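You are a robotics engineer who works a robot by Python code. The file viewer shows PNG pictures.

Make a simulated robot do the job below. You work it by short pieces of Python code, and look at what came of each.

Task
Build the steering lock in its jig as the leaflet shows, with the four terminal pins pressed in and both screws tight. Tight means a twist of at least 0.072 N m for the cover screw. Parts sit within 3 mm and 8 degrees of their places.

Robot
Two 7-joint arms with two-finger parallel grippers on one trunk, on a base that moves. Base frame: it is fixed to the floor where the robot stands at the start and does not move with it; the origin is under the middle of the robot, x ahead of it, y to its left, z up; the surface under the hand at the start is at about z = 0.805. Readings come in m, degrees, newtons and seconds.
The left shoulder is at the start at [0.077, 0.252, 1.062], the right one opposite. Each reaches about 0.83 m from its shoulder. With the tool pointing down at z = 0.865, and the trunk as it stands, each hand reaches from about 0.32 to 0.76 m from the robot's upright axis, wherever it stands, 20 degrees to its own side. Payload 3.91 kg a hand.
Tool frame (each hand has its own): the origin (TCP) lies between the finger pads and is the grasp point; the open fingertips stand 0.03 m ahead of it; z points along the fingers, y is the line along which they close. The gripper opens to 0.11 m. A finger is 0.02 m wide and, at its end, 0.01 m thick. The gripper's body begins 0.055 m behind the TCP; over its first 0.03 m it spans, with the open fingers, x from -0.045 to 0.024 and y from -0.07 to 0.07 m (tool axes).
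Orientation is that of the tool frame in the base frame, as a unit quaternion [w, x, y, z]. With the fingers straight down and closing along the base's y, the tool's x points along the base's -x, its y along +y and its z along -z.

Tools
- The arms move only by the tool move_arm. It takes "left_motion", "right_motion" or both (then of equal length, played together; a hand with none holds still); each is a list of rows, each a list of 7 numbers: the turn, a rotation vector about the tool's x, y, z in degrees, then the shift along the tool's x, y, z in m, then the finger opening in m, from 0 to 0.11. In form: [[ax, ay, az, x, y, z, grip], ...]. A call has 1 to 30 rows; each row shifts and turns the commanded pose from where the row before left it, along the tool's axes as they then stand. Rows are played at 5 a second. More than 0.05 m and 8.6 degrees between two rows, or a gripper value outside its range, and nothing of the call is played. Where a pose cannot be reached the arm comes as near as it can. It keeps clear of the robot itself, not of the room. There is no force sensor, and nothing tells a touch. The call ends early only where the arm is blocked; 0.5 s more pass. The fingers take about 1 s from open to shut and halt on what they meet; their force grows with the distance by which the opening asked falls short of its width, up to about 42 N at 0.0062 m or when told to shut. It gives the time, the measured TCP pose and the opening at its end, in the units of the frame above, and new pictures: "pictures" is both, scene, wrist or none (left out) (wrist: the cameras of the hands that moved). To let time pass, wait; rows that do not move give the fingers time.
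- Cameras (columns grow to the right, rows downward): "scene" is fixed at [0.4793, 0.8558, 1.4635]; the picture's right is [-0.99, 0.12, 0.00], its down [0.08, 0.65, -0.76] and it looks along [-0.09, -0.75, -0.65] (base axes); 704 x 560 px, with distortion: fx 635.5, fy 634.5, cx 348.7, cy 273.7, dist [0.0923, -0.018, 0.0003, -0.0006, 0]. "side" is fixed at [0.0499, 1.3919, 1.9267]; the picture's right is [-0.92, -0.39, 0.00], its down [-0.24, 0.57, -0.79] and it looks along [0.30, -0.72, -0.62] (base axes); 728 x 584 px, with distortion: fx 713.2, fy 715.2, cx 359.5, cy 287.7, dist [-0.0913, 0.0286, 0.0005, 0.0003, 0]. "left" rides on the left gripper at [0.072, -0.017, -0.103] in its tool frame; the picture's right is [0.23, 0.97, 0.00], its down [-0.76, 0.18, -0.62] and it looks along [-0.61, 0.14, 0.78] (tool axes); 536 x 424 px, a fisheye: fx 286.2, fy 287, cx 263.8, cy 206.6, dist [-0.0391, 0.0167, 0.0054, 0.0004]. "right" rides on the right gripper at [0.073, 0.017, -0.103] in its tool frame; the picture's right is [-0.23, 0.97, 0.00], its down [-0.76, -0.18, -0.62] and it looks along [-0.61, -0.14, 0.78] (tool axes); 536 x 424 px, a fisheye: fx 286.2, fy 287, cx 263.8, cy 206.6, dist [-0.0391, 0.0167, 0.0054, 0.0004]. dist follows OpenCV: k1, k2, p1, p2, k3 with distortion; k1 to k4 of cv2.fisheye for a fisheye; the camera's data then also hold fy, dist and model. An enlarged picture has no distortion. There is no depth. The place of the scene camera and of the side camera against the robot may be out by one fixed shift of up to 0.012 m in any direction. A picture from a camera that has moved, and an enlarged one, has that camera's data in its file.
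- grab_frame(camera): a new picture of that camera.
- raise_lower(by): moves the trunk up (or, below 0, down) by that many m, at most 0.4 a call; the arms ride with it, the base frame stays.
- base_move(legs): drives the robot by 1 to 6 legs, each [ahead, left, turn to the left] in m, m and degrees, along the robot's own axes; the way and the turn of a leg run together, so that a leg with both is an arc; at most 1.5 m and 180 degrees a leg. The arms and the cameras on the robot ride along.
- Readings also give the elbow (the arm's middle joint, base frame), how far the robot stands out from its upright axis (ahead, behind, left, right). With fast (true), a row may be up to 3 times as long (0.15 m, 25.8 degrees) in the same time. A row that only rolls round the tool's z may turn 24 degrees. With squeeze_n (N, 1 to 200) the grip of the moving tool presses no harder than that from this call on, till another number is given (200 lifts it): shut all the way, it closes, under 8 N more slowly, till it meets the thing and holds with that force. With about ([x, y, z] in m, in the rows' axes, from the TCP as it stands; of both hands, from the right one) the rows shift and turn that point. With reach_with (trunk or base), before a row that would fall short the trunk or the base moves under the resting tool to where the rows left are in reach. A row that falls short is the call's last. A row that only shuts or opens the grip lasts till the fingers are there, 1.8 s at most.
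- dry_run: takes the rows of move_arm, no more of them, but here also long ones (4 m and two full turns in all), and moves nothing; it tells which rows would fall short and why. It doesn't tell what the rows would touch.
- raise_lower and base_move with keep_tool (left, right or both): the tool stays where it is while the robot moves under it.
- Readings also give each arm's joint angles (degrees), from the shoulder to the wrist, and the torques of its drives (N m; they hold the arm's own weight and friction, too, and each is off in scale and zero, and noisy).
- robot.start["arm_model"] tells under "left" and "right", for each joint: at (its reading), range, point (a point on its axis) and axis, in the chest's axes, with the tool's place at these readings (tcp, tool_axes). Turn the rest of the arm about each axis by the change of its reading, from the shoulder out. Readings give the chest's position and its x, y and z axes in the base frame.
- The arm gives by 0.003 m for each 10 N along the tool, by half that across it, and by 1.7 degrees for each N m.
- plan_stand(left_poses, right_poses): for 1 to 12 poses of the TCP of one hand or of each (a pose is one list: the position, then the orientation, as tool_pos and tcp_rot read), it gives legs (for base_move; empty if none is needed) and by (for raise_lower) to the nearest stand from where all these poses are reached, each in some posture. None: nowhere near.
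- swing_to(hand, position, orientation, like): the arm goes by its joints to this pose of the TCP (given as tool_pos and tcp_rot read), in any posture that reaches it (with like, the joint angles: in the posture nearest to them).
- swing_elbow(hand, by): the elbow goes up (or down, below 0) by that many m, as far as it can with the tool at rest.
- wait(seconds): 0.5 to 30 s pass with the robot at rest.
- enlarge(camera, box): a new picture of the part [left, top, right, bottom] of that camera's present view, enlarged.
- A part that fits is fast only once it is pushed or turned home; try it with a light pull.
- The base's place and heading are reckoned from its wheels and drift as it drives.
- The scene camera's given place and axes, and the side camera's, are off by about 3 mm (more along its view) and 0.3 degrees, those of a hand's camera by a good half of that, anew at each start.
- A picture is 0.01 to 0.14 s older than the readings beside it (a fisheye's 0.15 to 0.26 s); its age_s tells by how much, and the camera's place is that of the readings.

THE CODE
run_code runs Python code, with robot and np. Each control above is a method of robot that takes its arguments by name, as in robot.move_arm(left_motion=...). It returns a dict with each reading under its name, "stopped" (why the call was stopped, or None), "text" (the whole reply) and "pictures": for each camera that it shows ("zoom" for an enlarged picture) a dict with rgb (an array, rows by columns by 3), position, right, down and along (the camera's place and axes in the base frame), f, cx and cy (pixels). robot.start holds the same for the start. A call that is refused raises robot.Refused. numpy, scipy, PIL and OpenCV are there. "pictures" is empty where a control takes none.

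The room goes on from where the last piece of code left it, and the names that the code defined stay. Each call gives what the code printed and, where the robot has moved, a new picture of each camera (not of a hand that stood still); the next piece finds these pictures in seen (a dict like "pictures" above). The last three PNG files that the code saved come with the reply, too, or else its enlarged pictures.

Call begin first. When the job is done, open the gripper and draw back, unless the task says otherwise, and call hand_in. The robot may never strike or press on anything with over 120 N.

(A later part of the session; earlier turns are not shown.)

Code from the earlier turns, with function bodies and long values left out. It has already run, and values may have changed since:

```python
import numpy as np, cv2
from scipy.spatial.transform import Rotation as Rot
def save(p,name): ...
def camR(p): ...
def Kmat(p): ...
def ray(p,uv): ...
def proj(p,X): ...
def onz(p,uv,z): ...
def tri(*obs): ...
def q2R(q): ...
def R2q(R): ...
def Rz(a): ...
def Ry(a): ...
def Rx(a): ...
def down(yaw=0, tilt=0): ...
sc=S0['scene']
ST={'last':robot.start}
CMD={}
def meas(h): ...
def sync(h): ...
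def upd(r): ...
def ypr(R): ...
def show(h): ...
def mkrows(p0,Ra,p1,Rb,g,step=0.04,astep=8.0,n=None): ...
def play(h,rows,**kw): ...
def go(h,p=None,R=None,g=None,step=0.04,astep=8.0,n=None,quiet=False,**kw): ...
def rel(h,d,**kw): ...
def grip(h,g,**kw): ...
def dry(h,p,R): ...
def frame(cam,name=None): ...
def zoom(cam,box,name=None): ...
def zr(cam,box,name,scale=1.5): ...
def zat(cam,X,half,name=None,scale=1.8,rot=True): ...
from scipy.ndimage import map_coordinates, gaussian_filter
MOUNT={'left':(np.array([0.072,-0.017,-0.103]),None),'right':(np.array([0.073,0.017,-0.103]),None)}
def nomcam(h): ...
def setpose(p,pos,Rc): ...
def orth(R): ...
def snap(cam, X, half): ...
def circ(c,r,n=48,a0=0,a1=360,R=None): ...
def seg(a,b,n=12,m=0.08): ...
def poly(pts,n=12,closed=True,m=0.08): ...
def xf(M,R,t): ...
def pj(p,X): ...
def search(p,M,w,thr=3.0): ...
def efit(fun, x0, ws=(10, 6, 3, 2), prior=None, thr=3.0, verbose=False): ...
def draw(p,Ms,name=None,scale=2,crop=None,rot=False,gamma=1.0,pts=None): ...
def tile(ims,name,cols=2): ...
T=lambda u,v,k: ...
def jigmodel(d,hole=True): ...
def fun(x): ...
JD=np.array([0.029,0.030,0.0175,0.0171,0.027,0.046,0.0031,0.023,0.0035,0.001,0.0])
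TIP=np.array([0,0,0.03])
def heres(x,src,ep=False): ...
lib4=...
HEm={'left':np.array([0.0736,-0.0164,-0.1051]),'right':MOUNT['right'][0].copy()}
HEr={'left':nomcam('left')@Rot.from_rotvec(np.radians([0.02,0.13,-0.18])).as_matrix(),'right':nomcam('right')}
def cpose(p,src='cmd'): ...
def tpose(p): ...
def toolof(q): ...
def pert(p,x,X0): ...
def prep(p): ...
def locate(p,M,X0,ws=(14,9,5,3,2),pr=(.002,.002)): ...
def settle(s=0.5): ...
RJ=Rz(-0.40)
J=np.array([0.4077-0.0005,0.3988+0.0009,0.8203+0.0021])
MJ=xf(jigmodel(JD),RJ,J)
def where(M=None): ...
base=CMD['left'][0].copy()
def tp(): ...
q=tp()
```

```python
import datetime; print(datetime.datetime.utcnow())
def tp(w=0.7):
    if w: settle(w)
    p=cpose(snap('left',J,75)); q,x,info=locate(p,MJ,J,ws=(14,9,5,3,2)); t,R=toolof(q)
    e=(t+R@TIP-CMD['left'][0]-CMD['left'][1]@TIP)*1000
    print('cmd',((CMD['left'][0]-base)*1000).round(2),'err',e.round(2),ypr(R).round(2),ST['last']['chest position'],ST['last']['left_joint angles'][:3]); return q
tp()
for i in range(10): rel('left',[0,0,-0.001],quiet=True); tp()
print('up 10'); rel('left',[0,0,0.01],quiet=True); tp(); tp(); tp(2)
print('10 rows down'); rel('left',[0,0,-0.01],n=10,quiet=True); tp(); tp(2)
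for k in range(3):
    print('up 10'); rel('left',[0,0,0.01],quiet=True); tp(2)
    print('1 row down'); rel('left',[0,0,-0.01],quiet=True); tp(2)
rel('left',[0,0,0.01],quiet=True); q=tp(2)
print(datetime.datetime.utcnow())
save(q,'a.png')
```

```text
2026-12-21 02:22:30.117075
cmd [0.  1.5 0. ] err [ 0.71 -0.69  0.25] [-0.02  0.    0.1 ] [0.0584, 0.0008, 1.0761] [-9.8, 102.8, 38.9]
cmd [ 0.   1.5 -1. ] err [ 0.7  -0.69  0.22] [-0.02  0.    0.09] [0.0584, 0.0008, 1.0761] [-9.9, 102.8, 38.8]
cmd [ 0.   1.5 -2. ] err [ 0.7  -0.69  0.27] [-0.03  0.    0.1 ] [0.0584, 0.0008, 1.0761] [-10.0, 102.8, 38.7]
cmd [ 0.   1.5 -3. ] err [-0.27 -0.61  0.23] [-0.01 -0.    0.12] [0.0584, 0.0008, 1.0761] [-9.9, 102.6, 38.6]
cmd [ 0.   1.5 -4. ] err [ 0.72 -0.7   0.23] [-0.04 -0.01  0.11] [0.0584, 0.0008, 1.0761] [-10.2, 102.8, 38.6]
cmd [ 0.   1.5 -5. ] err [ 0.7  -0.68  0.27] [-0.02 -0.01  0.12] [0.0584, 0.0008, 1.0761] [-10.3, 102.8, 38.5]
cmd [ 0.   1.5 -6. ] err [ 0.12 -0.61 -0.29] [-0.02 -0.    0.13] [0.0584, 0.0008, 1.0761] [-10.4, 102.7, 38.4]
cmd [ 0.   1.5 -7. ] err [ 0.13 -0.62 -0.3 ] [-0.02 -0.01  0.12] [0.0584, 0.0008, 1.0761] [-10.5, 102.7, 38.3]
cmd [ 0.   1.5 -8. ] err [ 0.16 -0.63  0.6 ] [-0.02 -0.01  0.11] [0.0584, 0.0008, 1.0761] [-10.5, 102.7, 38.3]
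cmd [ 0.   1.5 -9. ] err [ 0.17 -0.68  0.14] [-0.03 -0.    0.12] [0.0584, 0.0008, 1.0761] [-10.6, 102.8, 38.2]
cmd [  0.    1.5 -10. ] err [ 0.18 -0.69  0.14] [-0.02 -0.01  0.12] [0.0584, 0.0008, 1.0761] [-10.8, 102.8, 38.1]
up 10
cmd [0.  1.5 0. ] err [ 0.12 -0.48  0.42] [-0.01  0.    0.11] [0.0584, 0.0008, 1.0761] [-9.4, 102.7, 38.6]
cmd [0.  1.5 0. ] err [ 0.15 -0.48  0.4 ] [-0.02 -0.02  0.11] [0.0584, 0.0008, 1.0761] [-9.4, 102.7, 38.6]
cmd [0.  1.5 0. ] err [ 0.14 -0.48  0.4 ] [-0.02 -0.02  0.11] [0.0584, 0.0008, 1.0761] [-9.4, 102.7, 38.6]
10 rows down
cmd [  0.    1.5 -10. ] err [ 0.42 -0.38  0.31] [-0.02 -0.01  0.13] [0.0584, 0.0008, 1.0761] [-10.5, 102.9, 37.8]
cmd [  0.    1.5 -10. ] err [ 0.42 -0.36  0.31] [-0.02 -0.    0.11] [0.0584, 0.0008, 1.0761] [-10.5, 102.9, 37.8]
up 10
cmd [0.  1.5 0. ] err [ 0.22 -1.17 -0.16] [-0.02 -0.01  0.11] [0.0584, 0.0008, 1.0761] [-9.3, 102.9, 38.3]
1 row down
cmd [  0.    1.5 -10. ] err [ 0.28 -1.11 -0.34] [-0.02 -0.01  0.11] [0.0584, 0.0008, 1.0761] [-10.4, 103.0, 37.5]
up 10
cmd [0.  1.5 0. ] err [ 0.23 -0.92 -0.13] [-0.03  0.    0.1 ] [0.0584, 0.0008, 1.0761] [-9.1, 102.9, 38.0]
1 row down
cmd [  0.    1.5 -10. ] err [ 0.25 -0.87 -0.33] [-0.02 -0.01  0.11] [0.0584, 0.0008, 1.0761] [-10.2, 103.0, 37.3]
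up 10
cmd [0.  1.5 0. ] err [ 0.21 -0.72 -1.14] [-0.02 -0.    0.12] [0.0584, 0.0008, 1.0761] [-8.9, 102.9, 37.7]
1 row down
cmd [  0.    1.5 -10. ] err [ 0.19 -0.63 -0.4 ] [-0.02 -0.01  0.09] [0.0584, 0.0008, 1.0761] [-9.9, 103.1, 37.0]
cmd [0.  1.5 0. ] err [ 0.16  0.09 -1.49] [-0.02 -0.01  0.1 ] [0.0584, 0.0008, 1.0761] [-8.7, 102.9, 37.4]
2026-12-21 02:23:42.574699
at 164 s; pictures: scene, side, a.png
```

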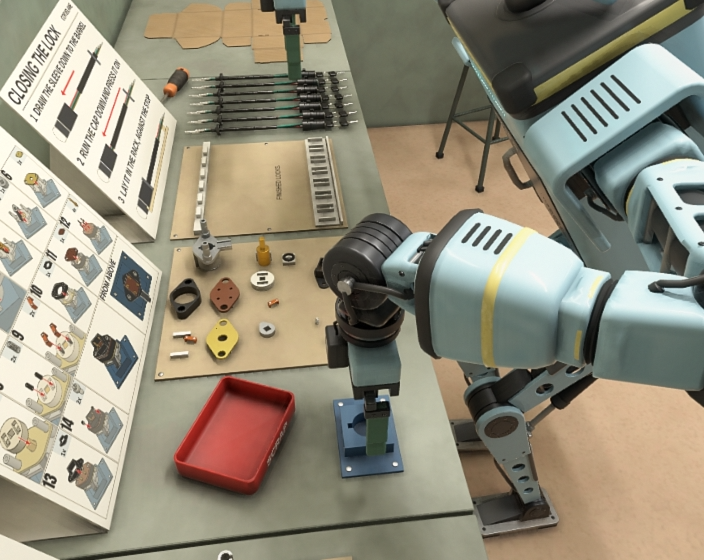

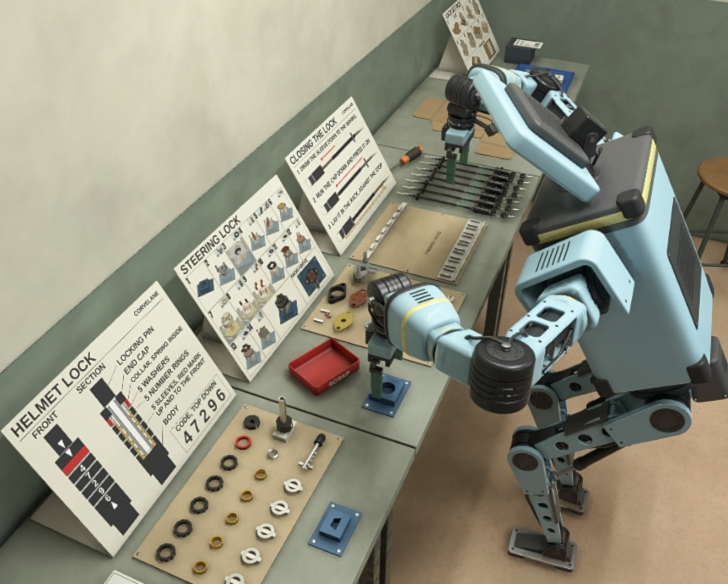

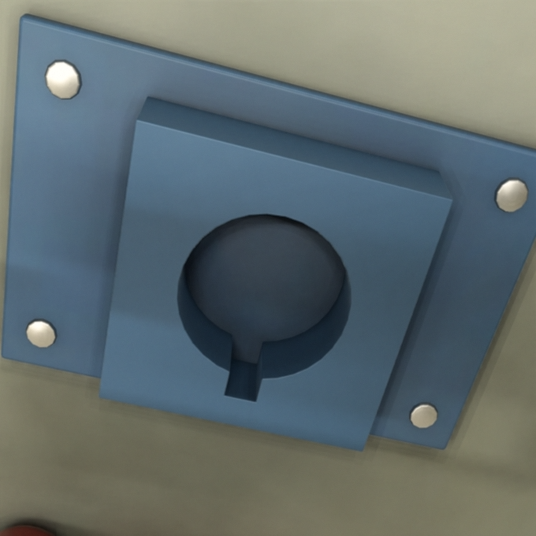

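```python
go('left',[0.407,0.40,0.90],down(0))
def tsnap(X,half,h='left'):
    c,R=CMD[h]; return snap(h,c+R@np.array(X),half)
def fingermodel(w):
    M=[]
    for s in(-1,1):
        y=s*w/2
        M.append(poly([(0.01,y,0.01),(0.01,y,0.03),(-0.01,y,0.03),(-0.01,y,0.01)],12,False,0.0))
        M.append(poly([(0.01,y,0.03),(0.01,y+s*0.01,0.03),(0.01,y+s*0.01,0.01)],8,False,0.0))
    return np.vstack(M)
FP=[]
for g in(0.04,0.02,0.006,0.0):
    grip('left',g); settle(1); p=tpose(tsnap([0,0,0.022],55)); p['w']=ST['last']['left_grip_width']; FP.append(p); print(p['w'])
tile([draw(p,[fingermodel(p['w'])],scale=1.6,gamma=0.7) for p in FP],'a.png',2)
zat('scene',[0.40,0.41,0.88],58,'b.png',scale=1.3,rot=False);
zat('side',[0.40,0.41,0.90],58,'c.png',scale=1.3,rot=False);
```

```text
left t 164.8 pos [0.4058 0.3982 0.8984] yaw/tilt/roll [ 0.   -0.    0.11] grip 0.1099 meas-cmd mm [-1.2 -1.8 -1.6] rot [0.11 0.   0.  ]
left t 165.7 pos [0.4057 0.3984 0.8984] yaw/tilt/roll [ 0.   -0.    0.11] grip 0.0407 meas-cmd mm [-1.3 -1.6 -1.6] rot [0.11 0.   0.  ]
0.0407
left t 167.3 pos [0.4057 0.3984 0.8984] yaw/tilt/roll [ 0.   -0.    0.11] grip 0.0205 meas-cmd mm [-1.3 -1.6 -1.6] rot [0.11 0.   0.  ]
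0.0205
left t 169.1 pos [0.4057 0.3984 0.8984] yaw/tilt/roll [ 0.   -0.    0.11] grip 0.0067 meas-cmd mm [-1.3 -1.6 -1.6] rot [0.11 0.   0.  ]
0.0067
left t 170.7 pos [0.4057 0.3984 0.8984] yaw/tilt/roll [ 0.   -0.    0.11] grip 0.0 meas-cmd mm [-1.3 -1.6 -1.6] rot [0.11 0.   0.  ]
0.0
at 172 s; pictures: scene, left, side, a.png, b.png, c.png
```

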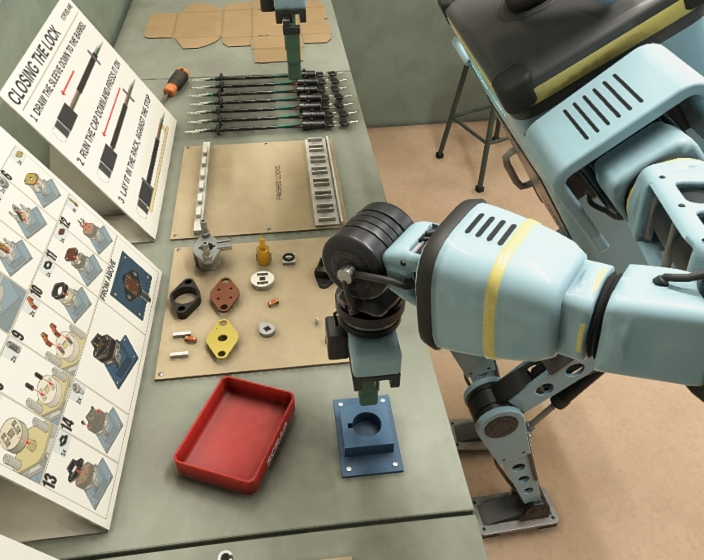

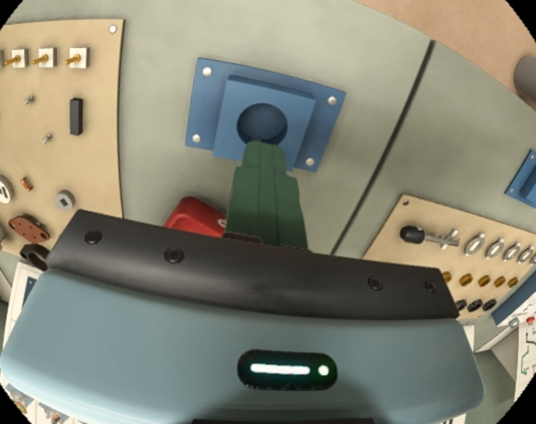

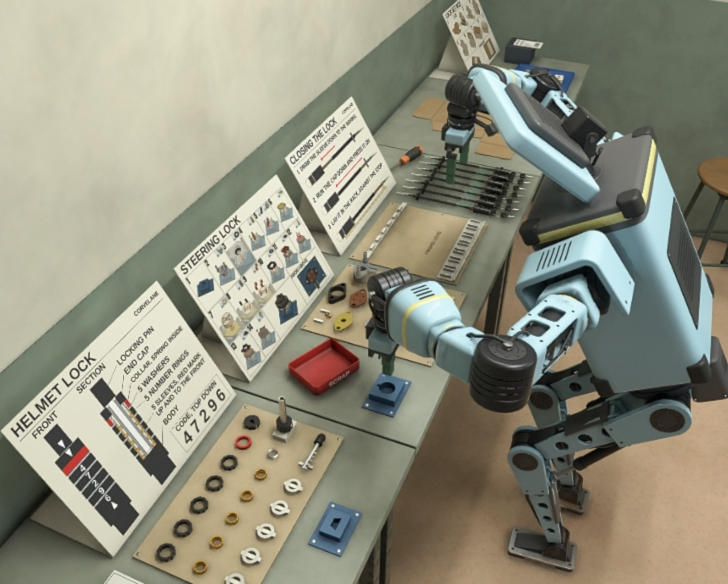

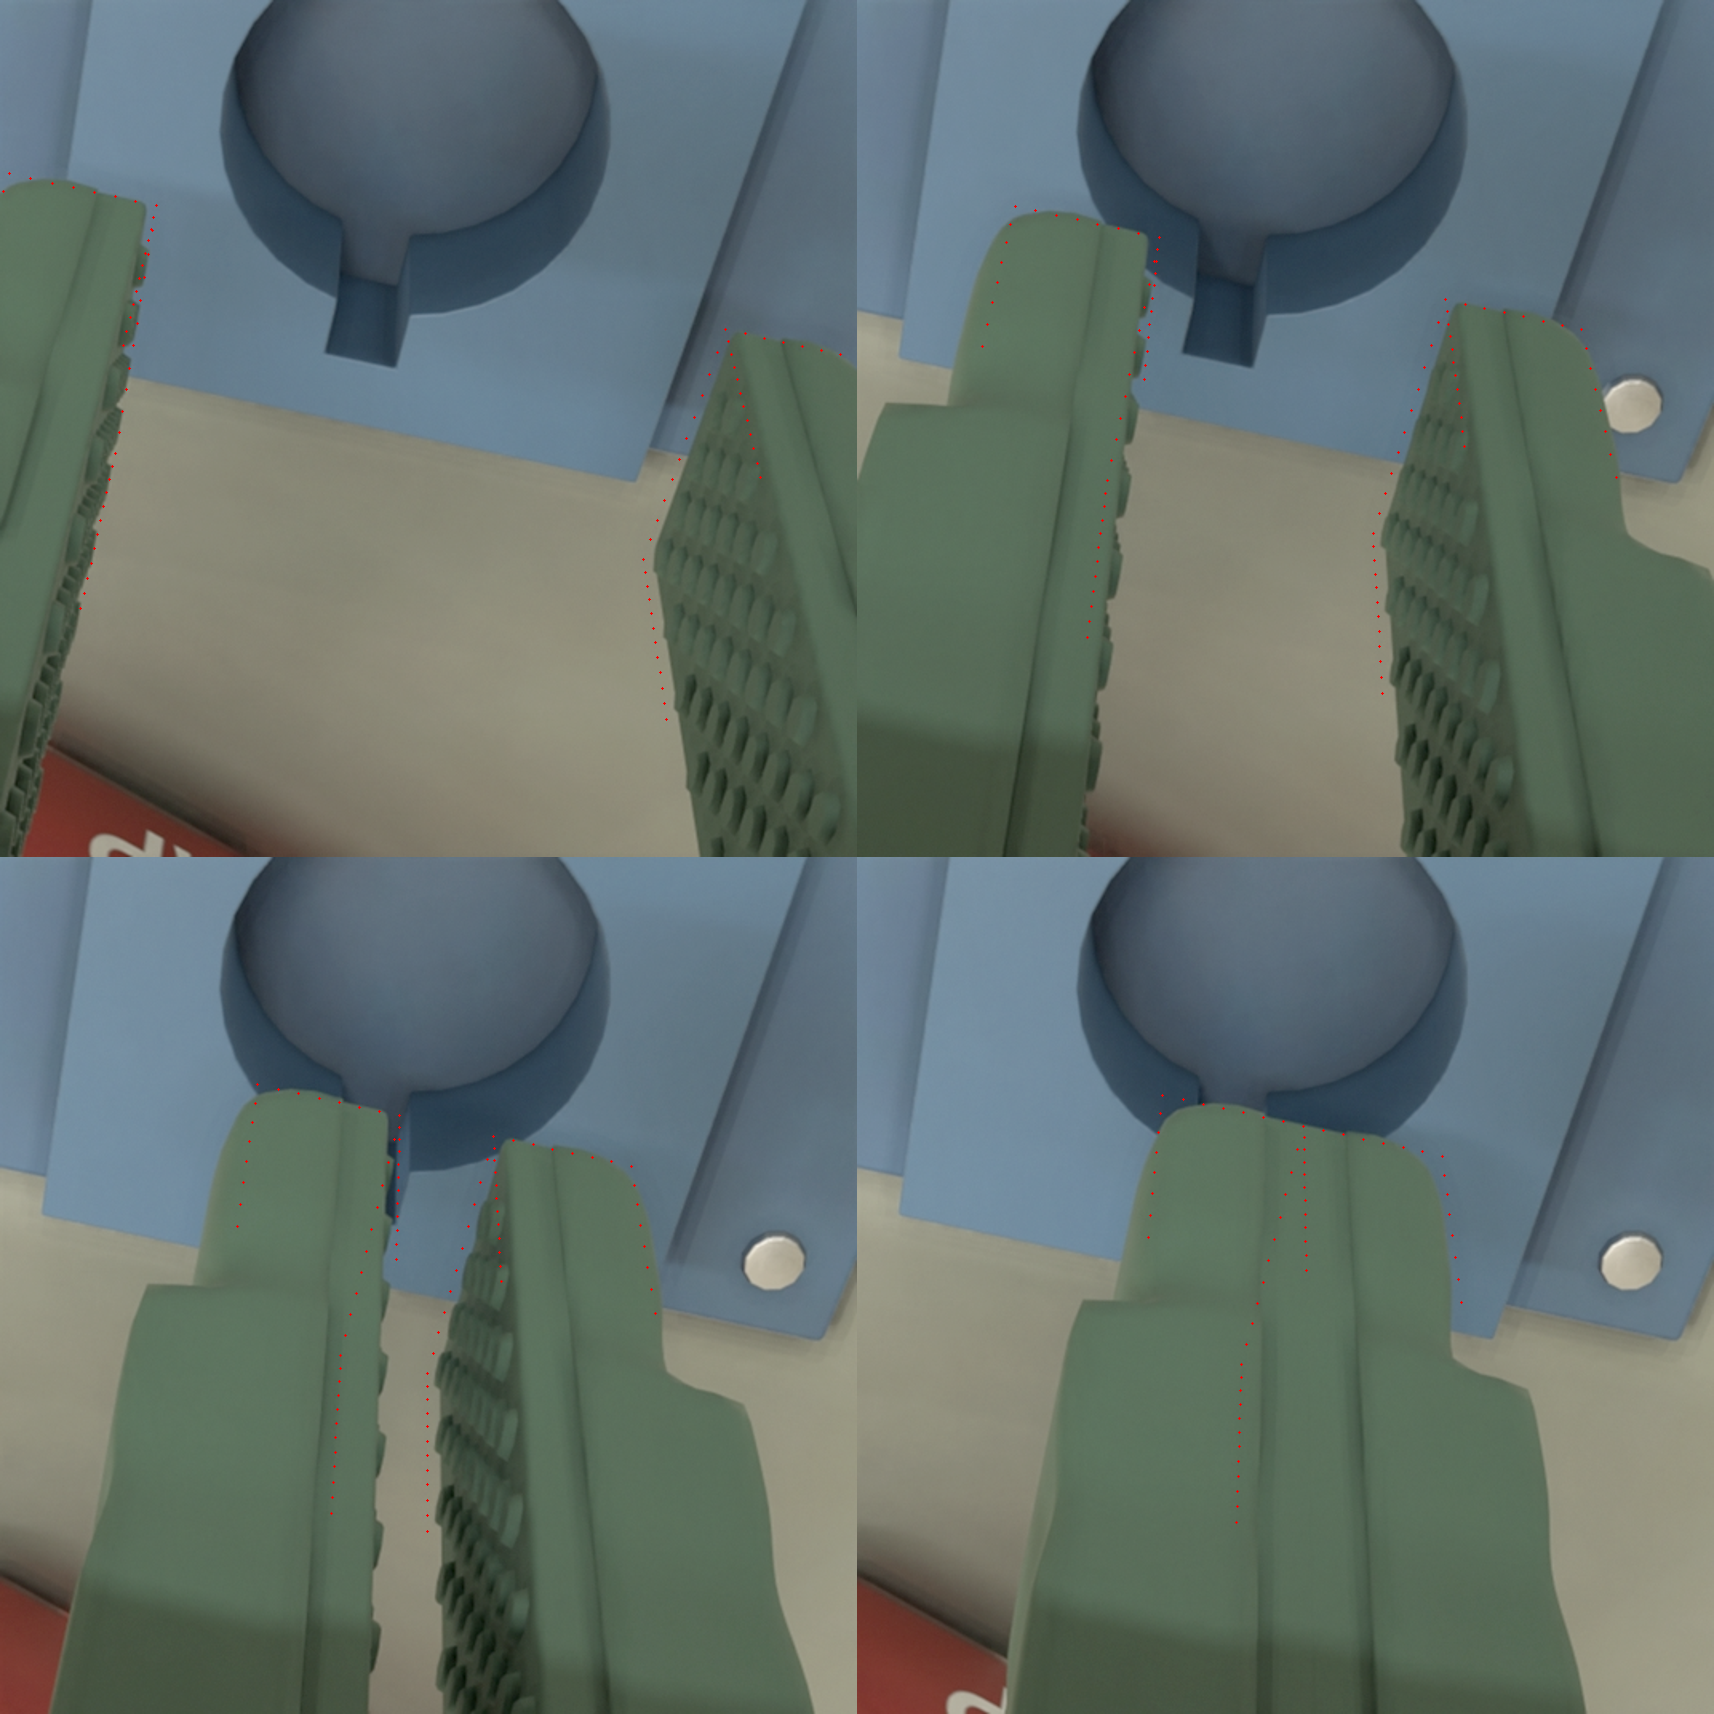

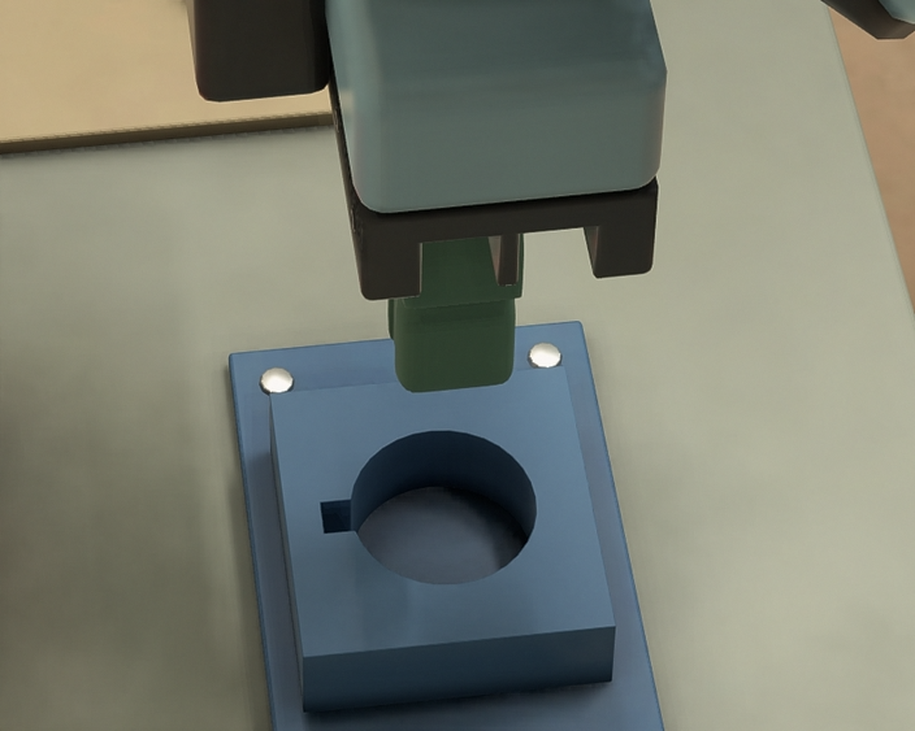

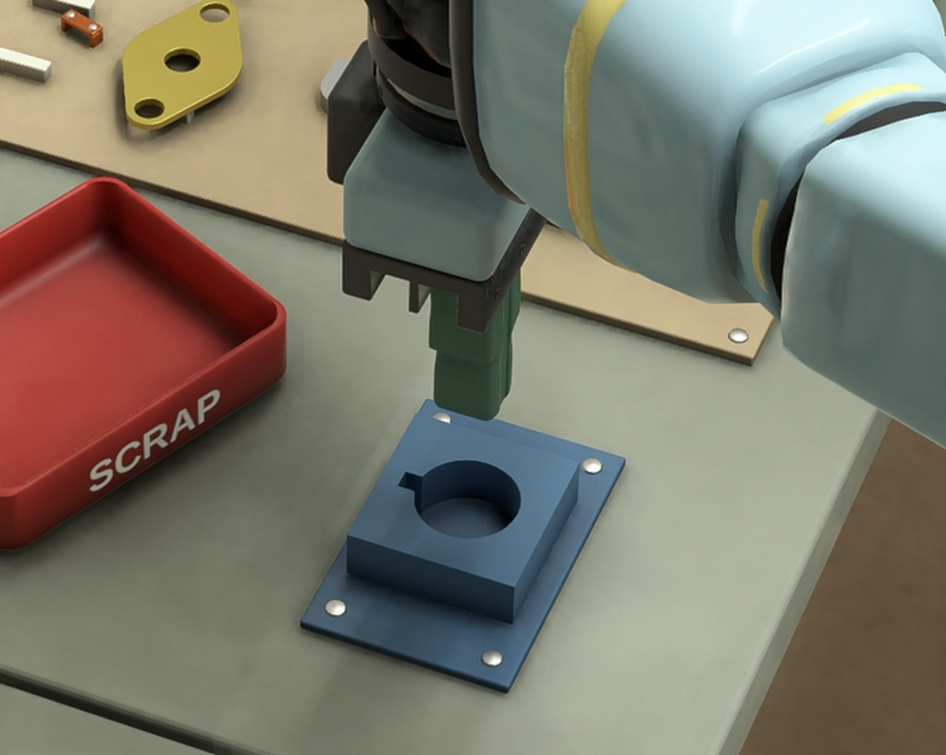

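```python
go('left',[0.407,0.36,0.96],down(0),g=0.11)
# fixed cameras against the jig
FX={}
for cam in('scene','side'):
    p=snap(cam,J,58); prep(p)
    x,info=efit(lambda x:[(pert(p,np.r_[x,0,0,0],J),MJ)],np.zeros(3),ws=(60,40,25,14,9,5,3,2),prior=[.02]*3); print(cam,x*1000,info)
    FX[cam]=(p,x)
tile([draw(pert(p,np.r_[x,0,0,0],J),[MJ],scale=1) for p,x in FX.values()],'a.png',2)
```

```text
left t 172.6 pos [0.4063 0.3577 0.9609] yaw/tilt/roll [ 0.   -0.    0.23] grip 0.0842 meas-cmd mm [-0.7 -2.3  0.9] rot [0.23 0.   0.  ]
scene [ 6.9511 -0.7453 -3.8886] inl 129/161 med 0.36 px
side [ 2.1092  3.4505 -6.1996] inl 146/161 med 0.15 px
at 173 s; pictures: scene, left, side, a.png
```

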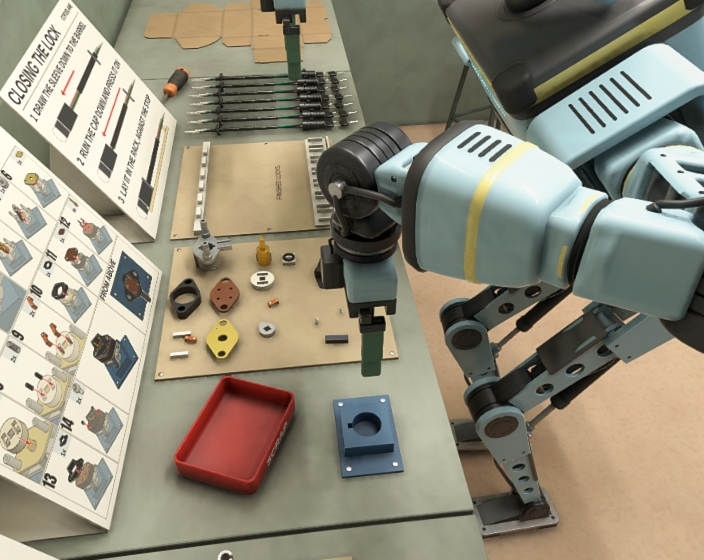

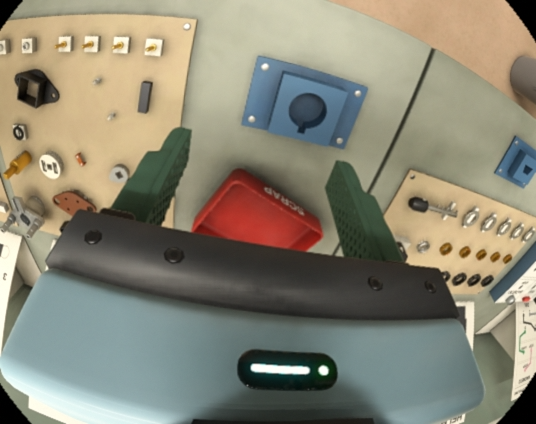

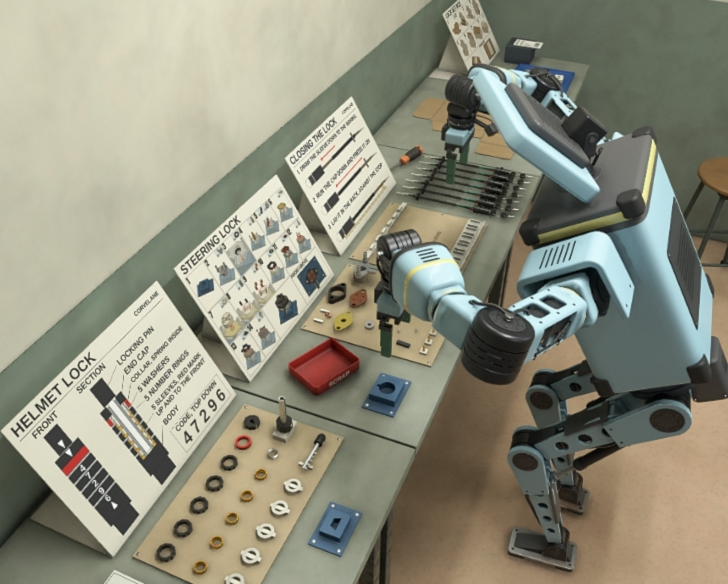

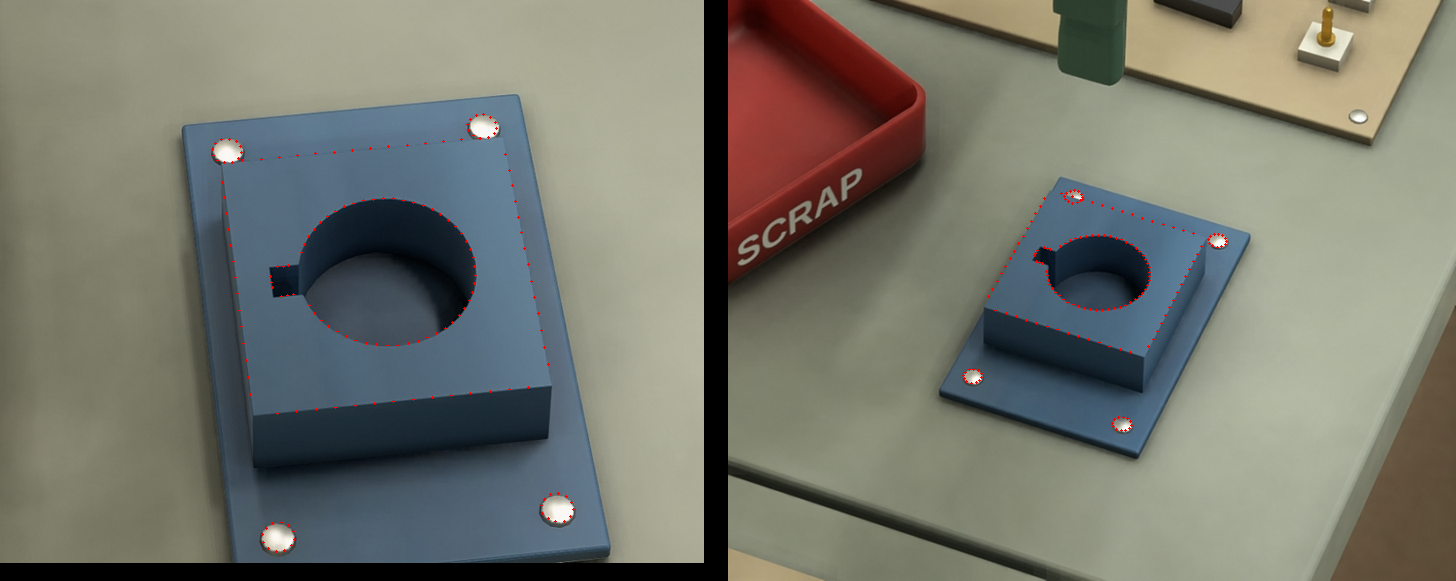

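```python
go('left',[0.40,0.50,0.98],down(0))
def fsnap(cam,X,half=None):
    half=half or (58 if cam=='scene' else 60)
    p=snap(cam,X,half); return fixp(p)
FIXC={c:np.r_[FX[c][1],0,0,0] for c in FX}
def fixp(p):
    b=setpose(p,p['raw'][0],p['raw'][1]); return prep(pert(b,FIXC[p['cam']],J))
sc2=pert(sc,FIXC['scene'],J)
names={'housing':(206,262),'barrel':(263,260),'ring':(288,259),'cover':(327,275),'rotor':(262,281),'spacer':(185,301),'board':(224,295),'plate':(222,341),'cam':(266,329),'bridge1':(273,303),'bridge2':(190,340),'spr1':(316,324),'spr2':(341,313),'bolt':(336,340),'screw1':(356,249),'screw2':(359,267),'pin1':(364,291),'pin2':(367,305),'pin3':(370,322),'pin4':(374,339),
 'r1':(161,373),'r2':(392,353),'r3':(365,241),'r4':(178,252)}
P0={k:onz(sc2,v,0.807) for k,v in names.items()}
for k,v in P0.items(): print(k,v)
grp={'A':[0.59,0.06,0.82],'B':[0.50,0.08,0.81],'C':[0.39,0.07,0.81],'D':[0.61,0.2,0.81],'E':[0.50,0.2,0.81],'F':[0.39,0.21,0.81]}
SV={}
for k,X in grp.items():
    SV[k]={'scene':fsnap('scene',X),'side':fsnap('side',X)}
tile([draw(SV[k]['scene'],[],scale=0.8) for k in grp],'a.png',3)
tile([draw(SV[k]['side'],[],scale=0.8) for k in grp],'b.png',3)
```

```text
left t 174.0 pos [0.4005 0.4995 0.9776] yaw/tilt/roll [ 0.    0.11 -0.23] grip 0.1097 meas-cmd mm [ 0.5 -0.5 -2.4] rot [-0.23 -0.11  0.  ]
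housing [0.6147 0.0487 0.807 ]
barrel [0.5246 0.0548 0.807 ]
ring [0.4847 0.0573 0.807 ]
cover [0.4262 0.1044 0.807 ]
rotor [0.5274 0.106  0.807 ]
spacer [0.6414 0.1369 0.807 ]
board [0.5846 0.1309 0.807 ]
plate [0.5851 0.226  0.807 ]
cam [0.524  0.2105 0.807 ]
bridge1 [0.5123 0.1578 0.807 ]
bridge2 [0.629  0.2183 0.807 ]
spr1 [0.4526 0.2096 0.807 ]
spr2 [0.4143 0.1916 0.807 ]
bolt [0.4275 0.2444 0.807 ]
screw1 [0.3724 0.0452 0.807 ]
screw2 [0.3738 0.0913 0.807 ]
pin1 [0.374  0.1485 0.807 ]
pin2 [0.374  0.1796 0.807 ]
pin3 [0.3749 0.2153 0.807 ]
pin4 [0.3744 0.2491 0.807 ]
r1 [0.6626 0.2737 0.807 ]
r2 [0.354  0.2781 0.807 ]
r3 [0.3547 0.0259 0.807 ]
r4 [0.6604 0.0174 0.807 ]
at 174 s; pictures: scene, left, side, a.png, b.png
```

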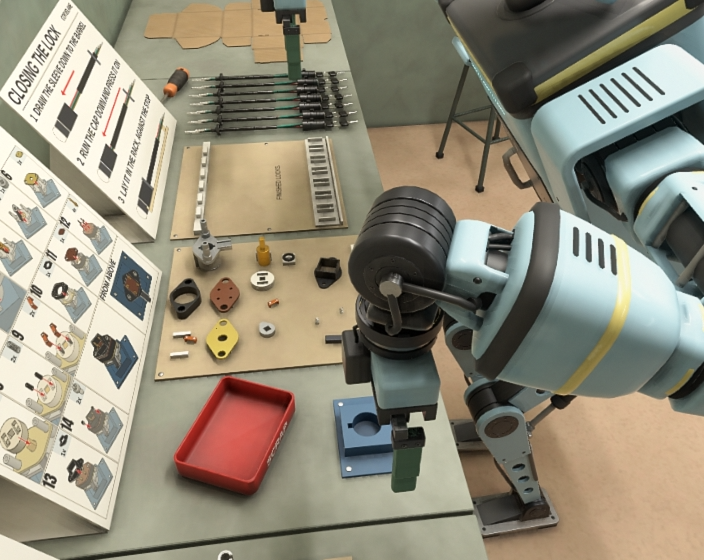

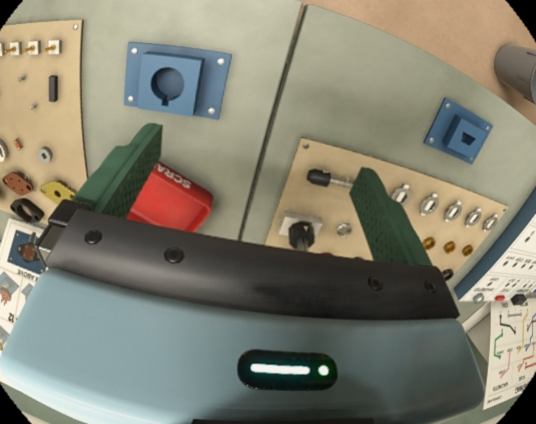

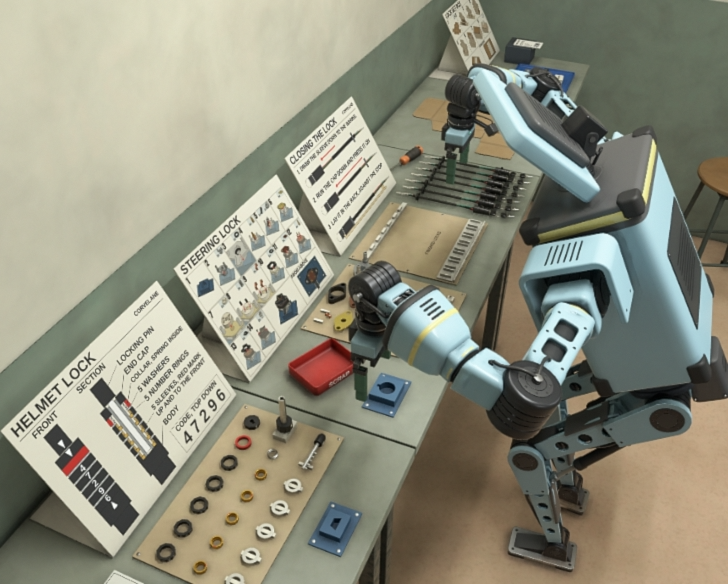

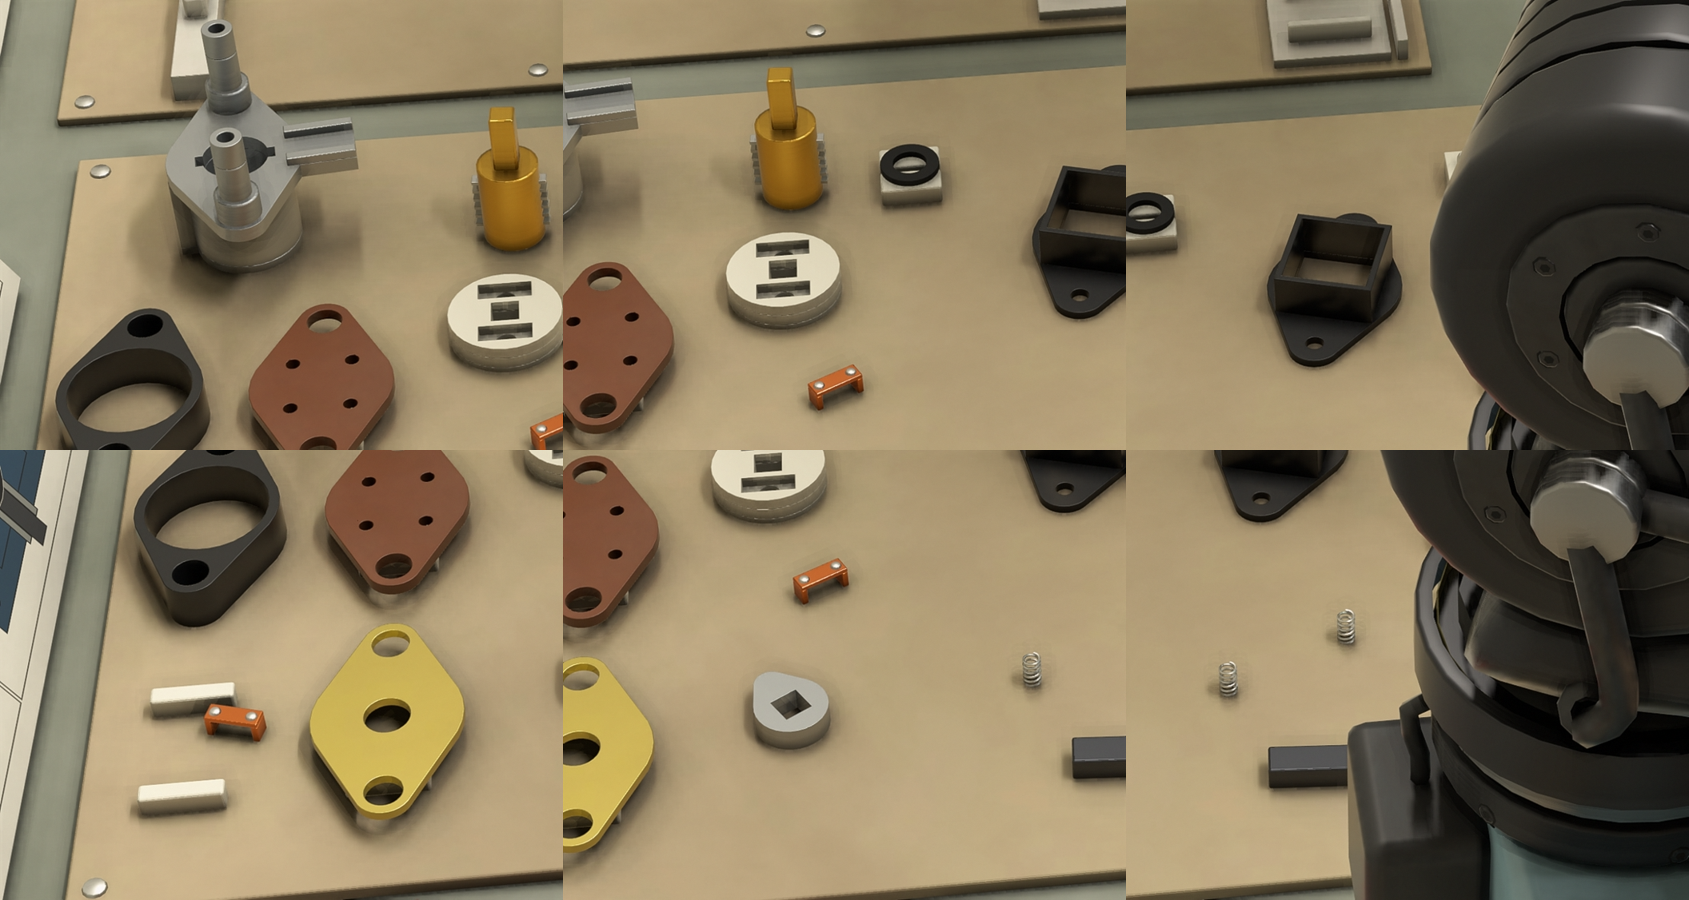

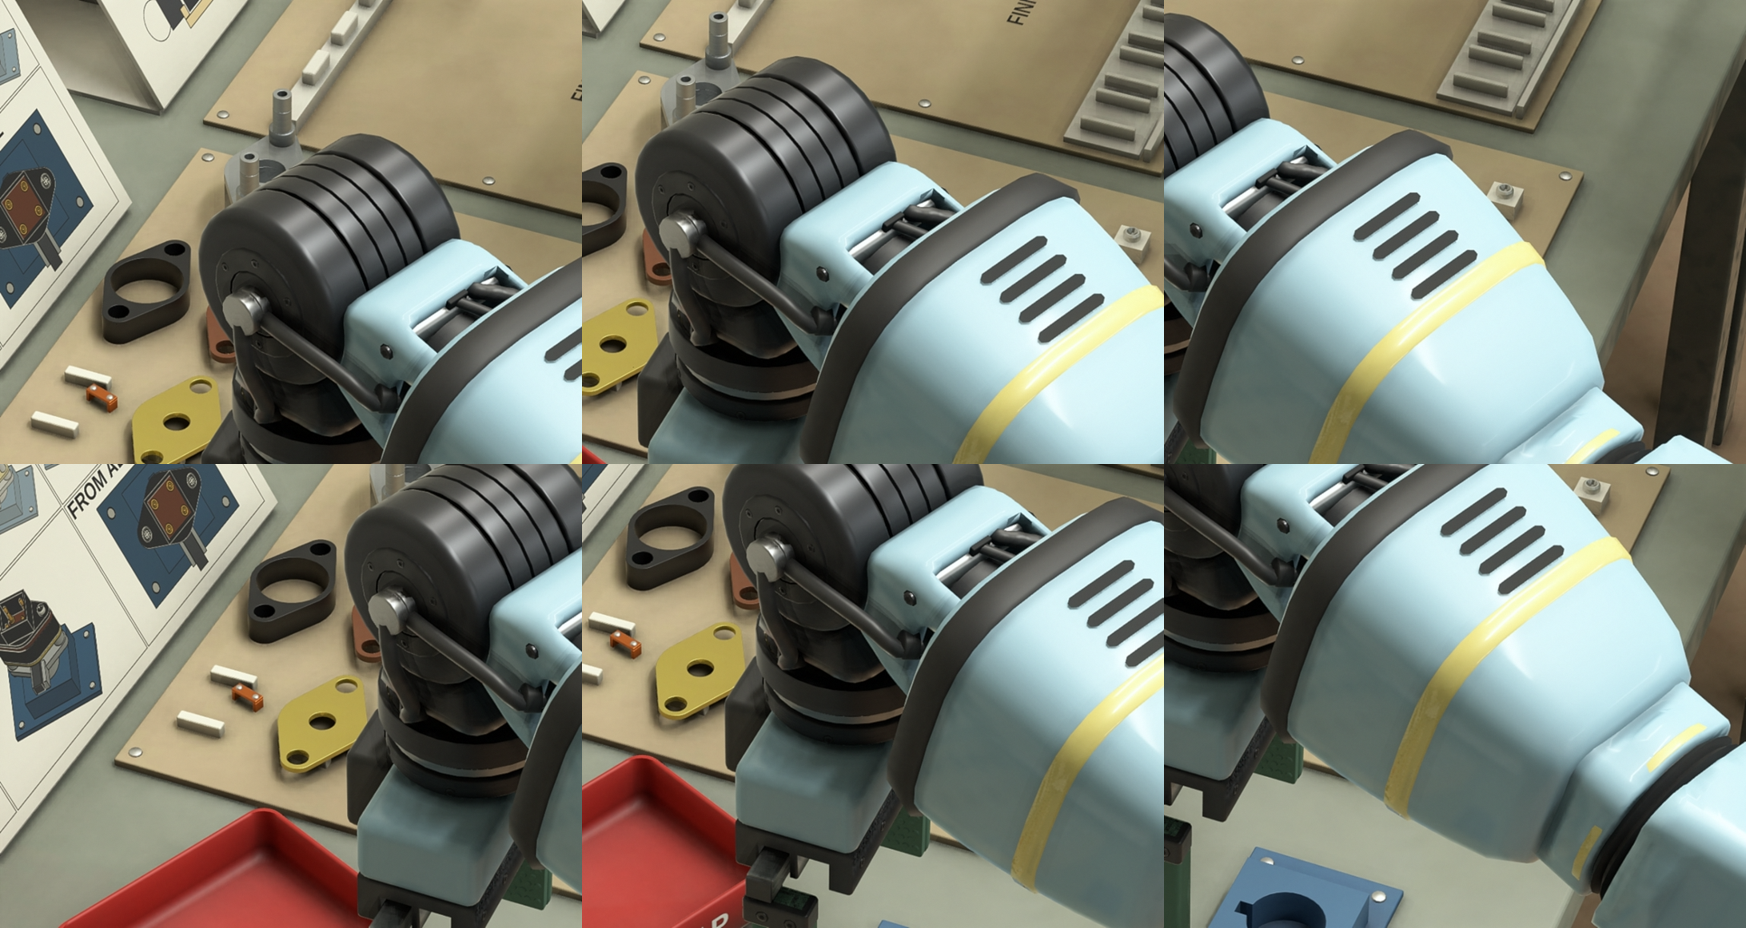

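```python
def wsnap(X,half=45,h='left'): return prep(cpose(snap(h,X,half)))
go('left',[0.42,0.30,0.98],down(0))
PV={k:[] for k in P0}
Z0={'housing':0.84,'barrel':0.825}
def shoot(keys,half=36):
    settle(0.6)
    for k in keys:
        X=P0[k].copy(); X[2]=Z0.get(k,0.81)
        PV[k].append(wsnap(X,{'housing':62,'spacer':50,'board':50,'plate':50,'cover':50}.get(k,half)))
P0['housing']=np.array([0.6147,0.055,0.807])
go('left',[0.60,0.06,0.935],down(0)); shoot(['housing','r4'])
go('left',[0.58,0.07,0.935],down(-70)); shoot(['housing'])
go('left',[0.58,0.05,0.935],down(60)); shoot(['housing'])
tile([draw(p,[],scale=1.5) for p in PV['housing']],'a.png',2)
print(ST['last']['text'])
```

```text
left t 175.7 pos [0.4188 0.298  0.9781] yaw/tilt/roll [ 0.11 -0.    0.  ] grip 0.1097 meas-cmd mm [-1.2 -2.  -1.9] rot [0.   0.   0.11]
left t 177.8 pos [0.532  0.1495 0.9492] yaw/tilt/roll [ 0.11  0.11 -0.11] grip 0.1097 meas-cmd mm [-68.   89.5  14.2] rot [-0.11 -0.11  0.11]
left t 180.5 pos [0.512  0.1588 0.9492] yaw/tilt/roll [-70.21   0.13  -0.19] grip 0.1097 meas-cmd mm [-68.   88.8  14.2] rot [-0.19  0.13 -0.21]
left t 185.1 pos [0.5126 0.1388 0.9492] yaw/tilt/roll [60.26  0.16  0.04] grip 0.1097 meas-cmd mm [-67.4  88.8  14.2] rot [ 0.16 -0.04  0.26]
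t: 185.7
left_tool_pos: [0.5126, 0.1389, 0.9495]
left_tcp_rot: [0.001, -0.501, 0.865, 0.001]
left_grip_width: 0.1097
left_joint angles: [-47.1, 146.7, 87.3, 100.4, 99.6, -91.8, 127.1]
left_joint torques: [18.91, 0.09, 8.46, -1.79, 0.09, 0.02, -0.15]
left_elbow: [0.3666, 0.4084, 1.1257]
right_tool_pos: [0.4512, -0.1995, 1.0489]
right_tcp_rot: [0.0, 0.001, 1.0, 0.0]
right_grip_width: 0.11
right_joint angles: [143.6, 45.1, -86.8, 110.5, -68.7, 101.6, -111.9]
right_joint torques: [15.53, -1.63, 7.11, -2.56, -0.11, 0.0, 0.13]
right_elbow: [0.3148, -0.466, 1.1654]
trunk travel left (down, up): [-0.333, 0.181]
robot x, y, heading: [0.0029, -0.0026, -0.0]
stands out: [0.579, 0.31, 0.474, 0.532]
chest position: [0.0587, 0.0012, 1.0791]
chest axes: [[0.8501, 0.0, -0.5267], [0.0, 1.0, 0.0], [0.5267, 0.0, 0.8501]]
at 186 s; pictures: scene, left, side, a.png
```

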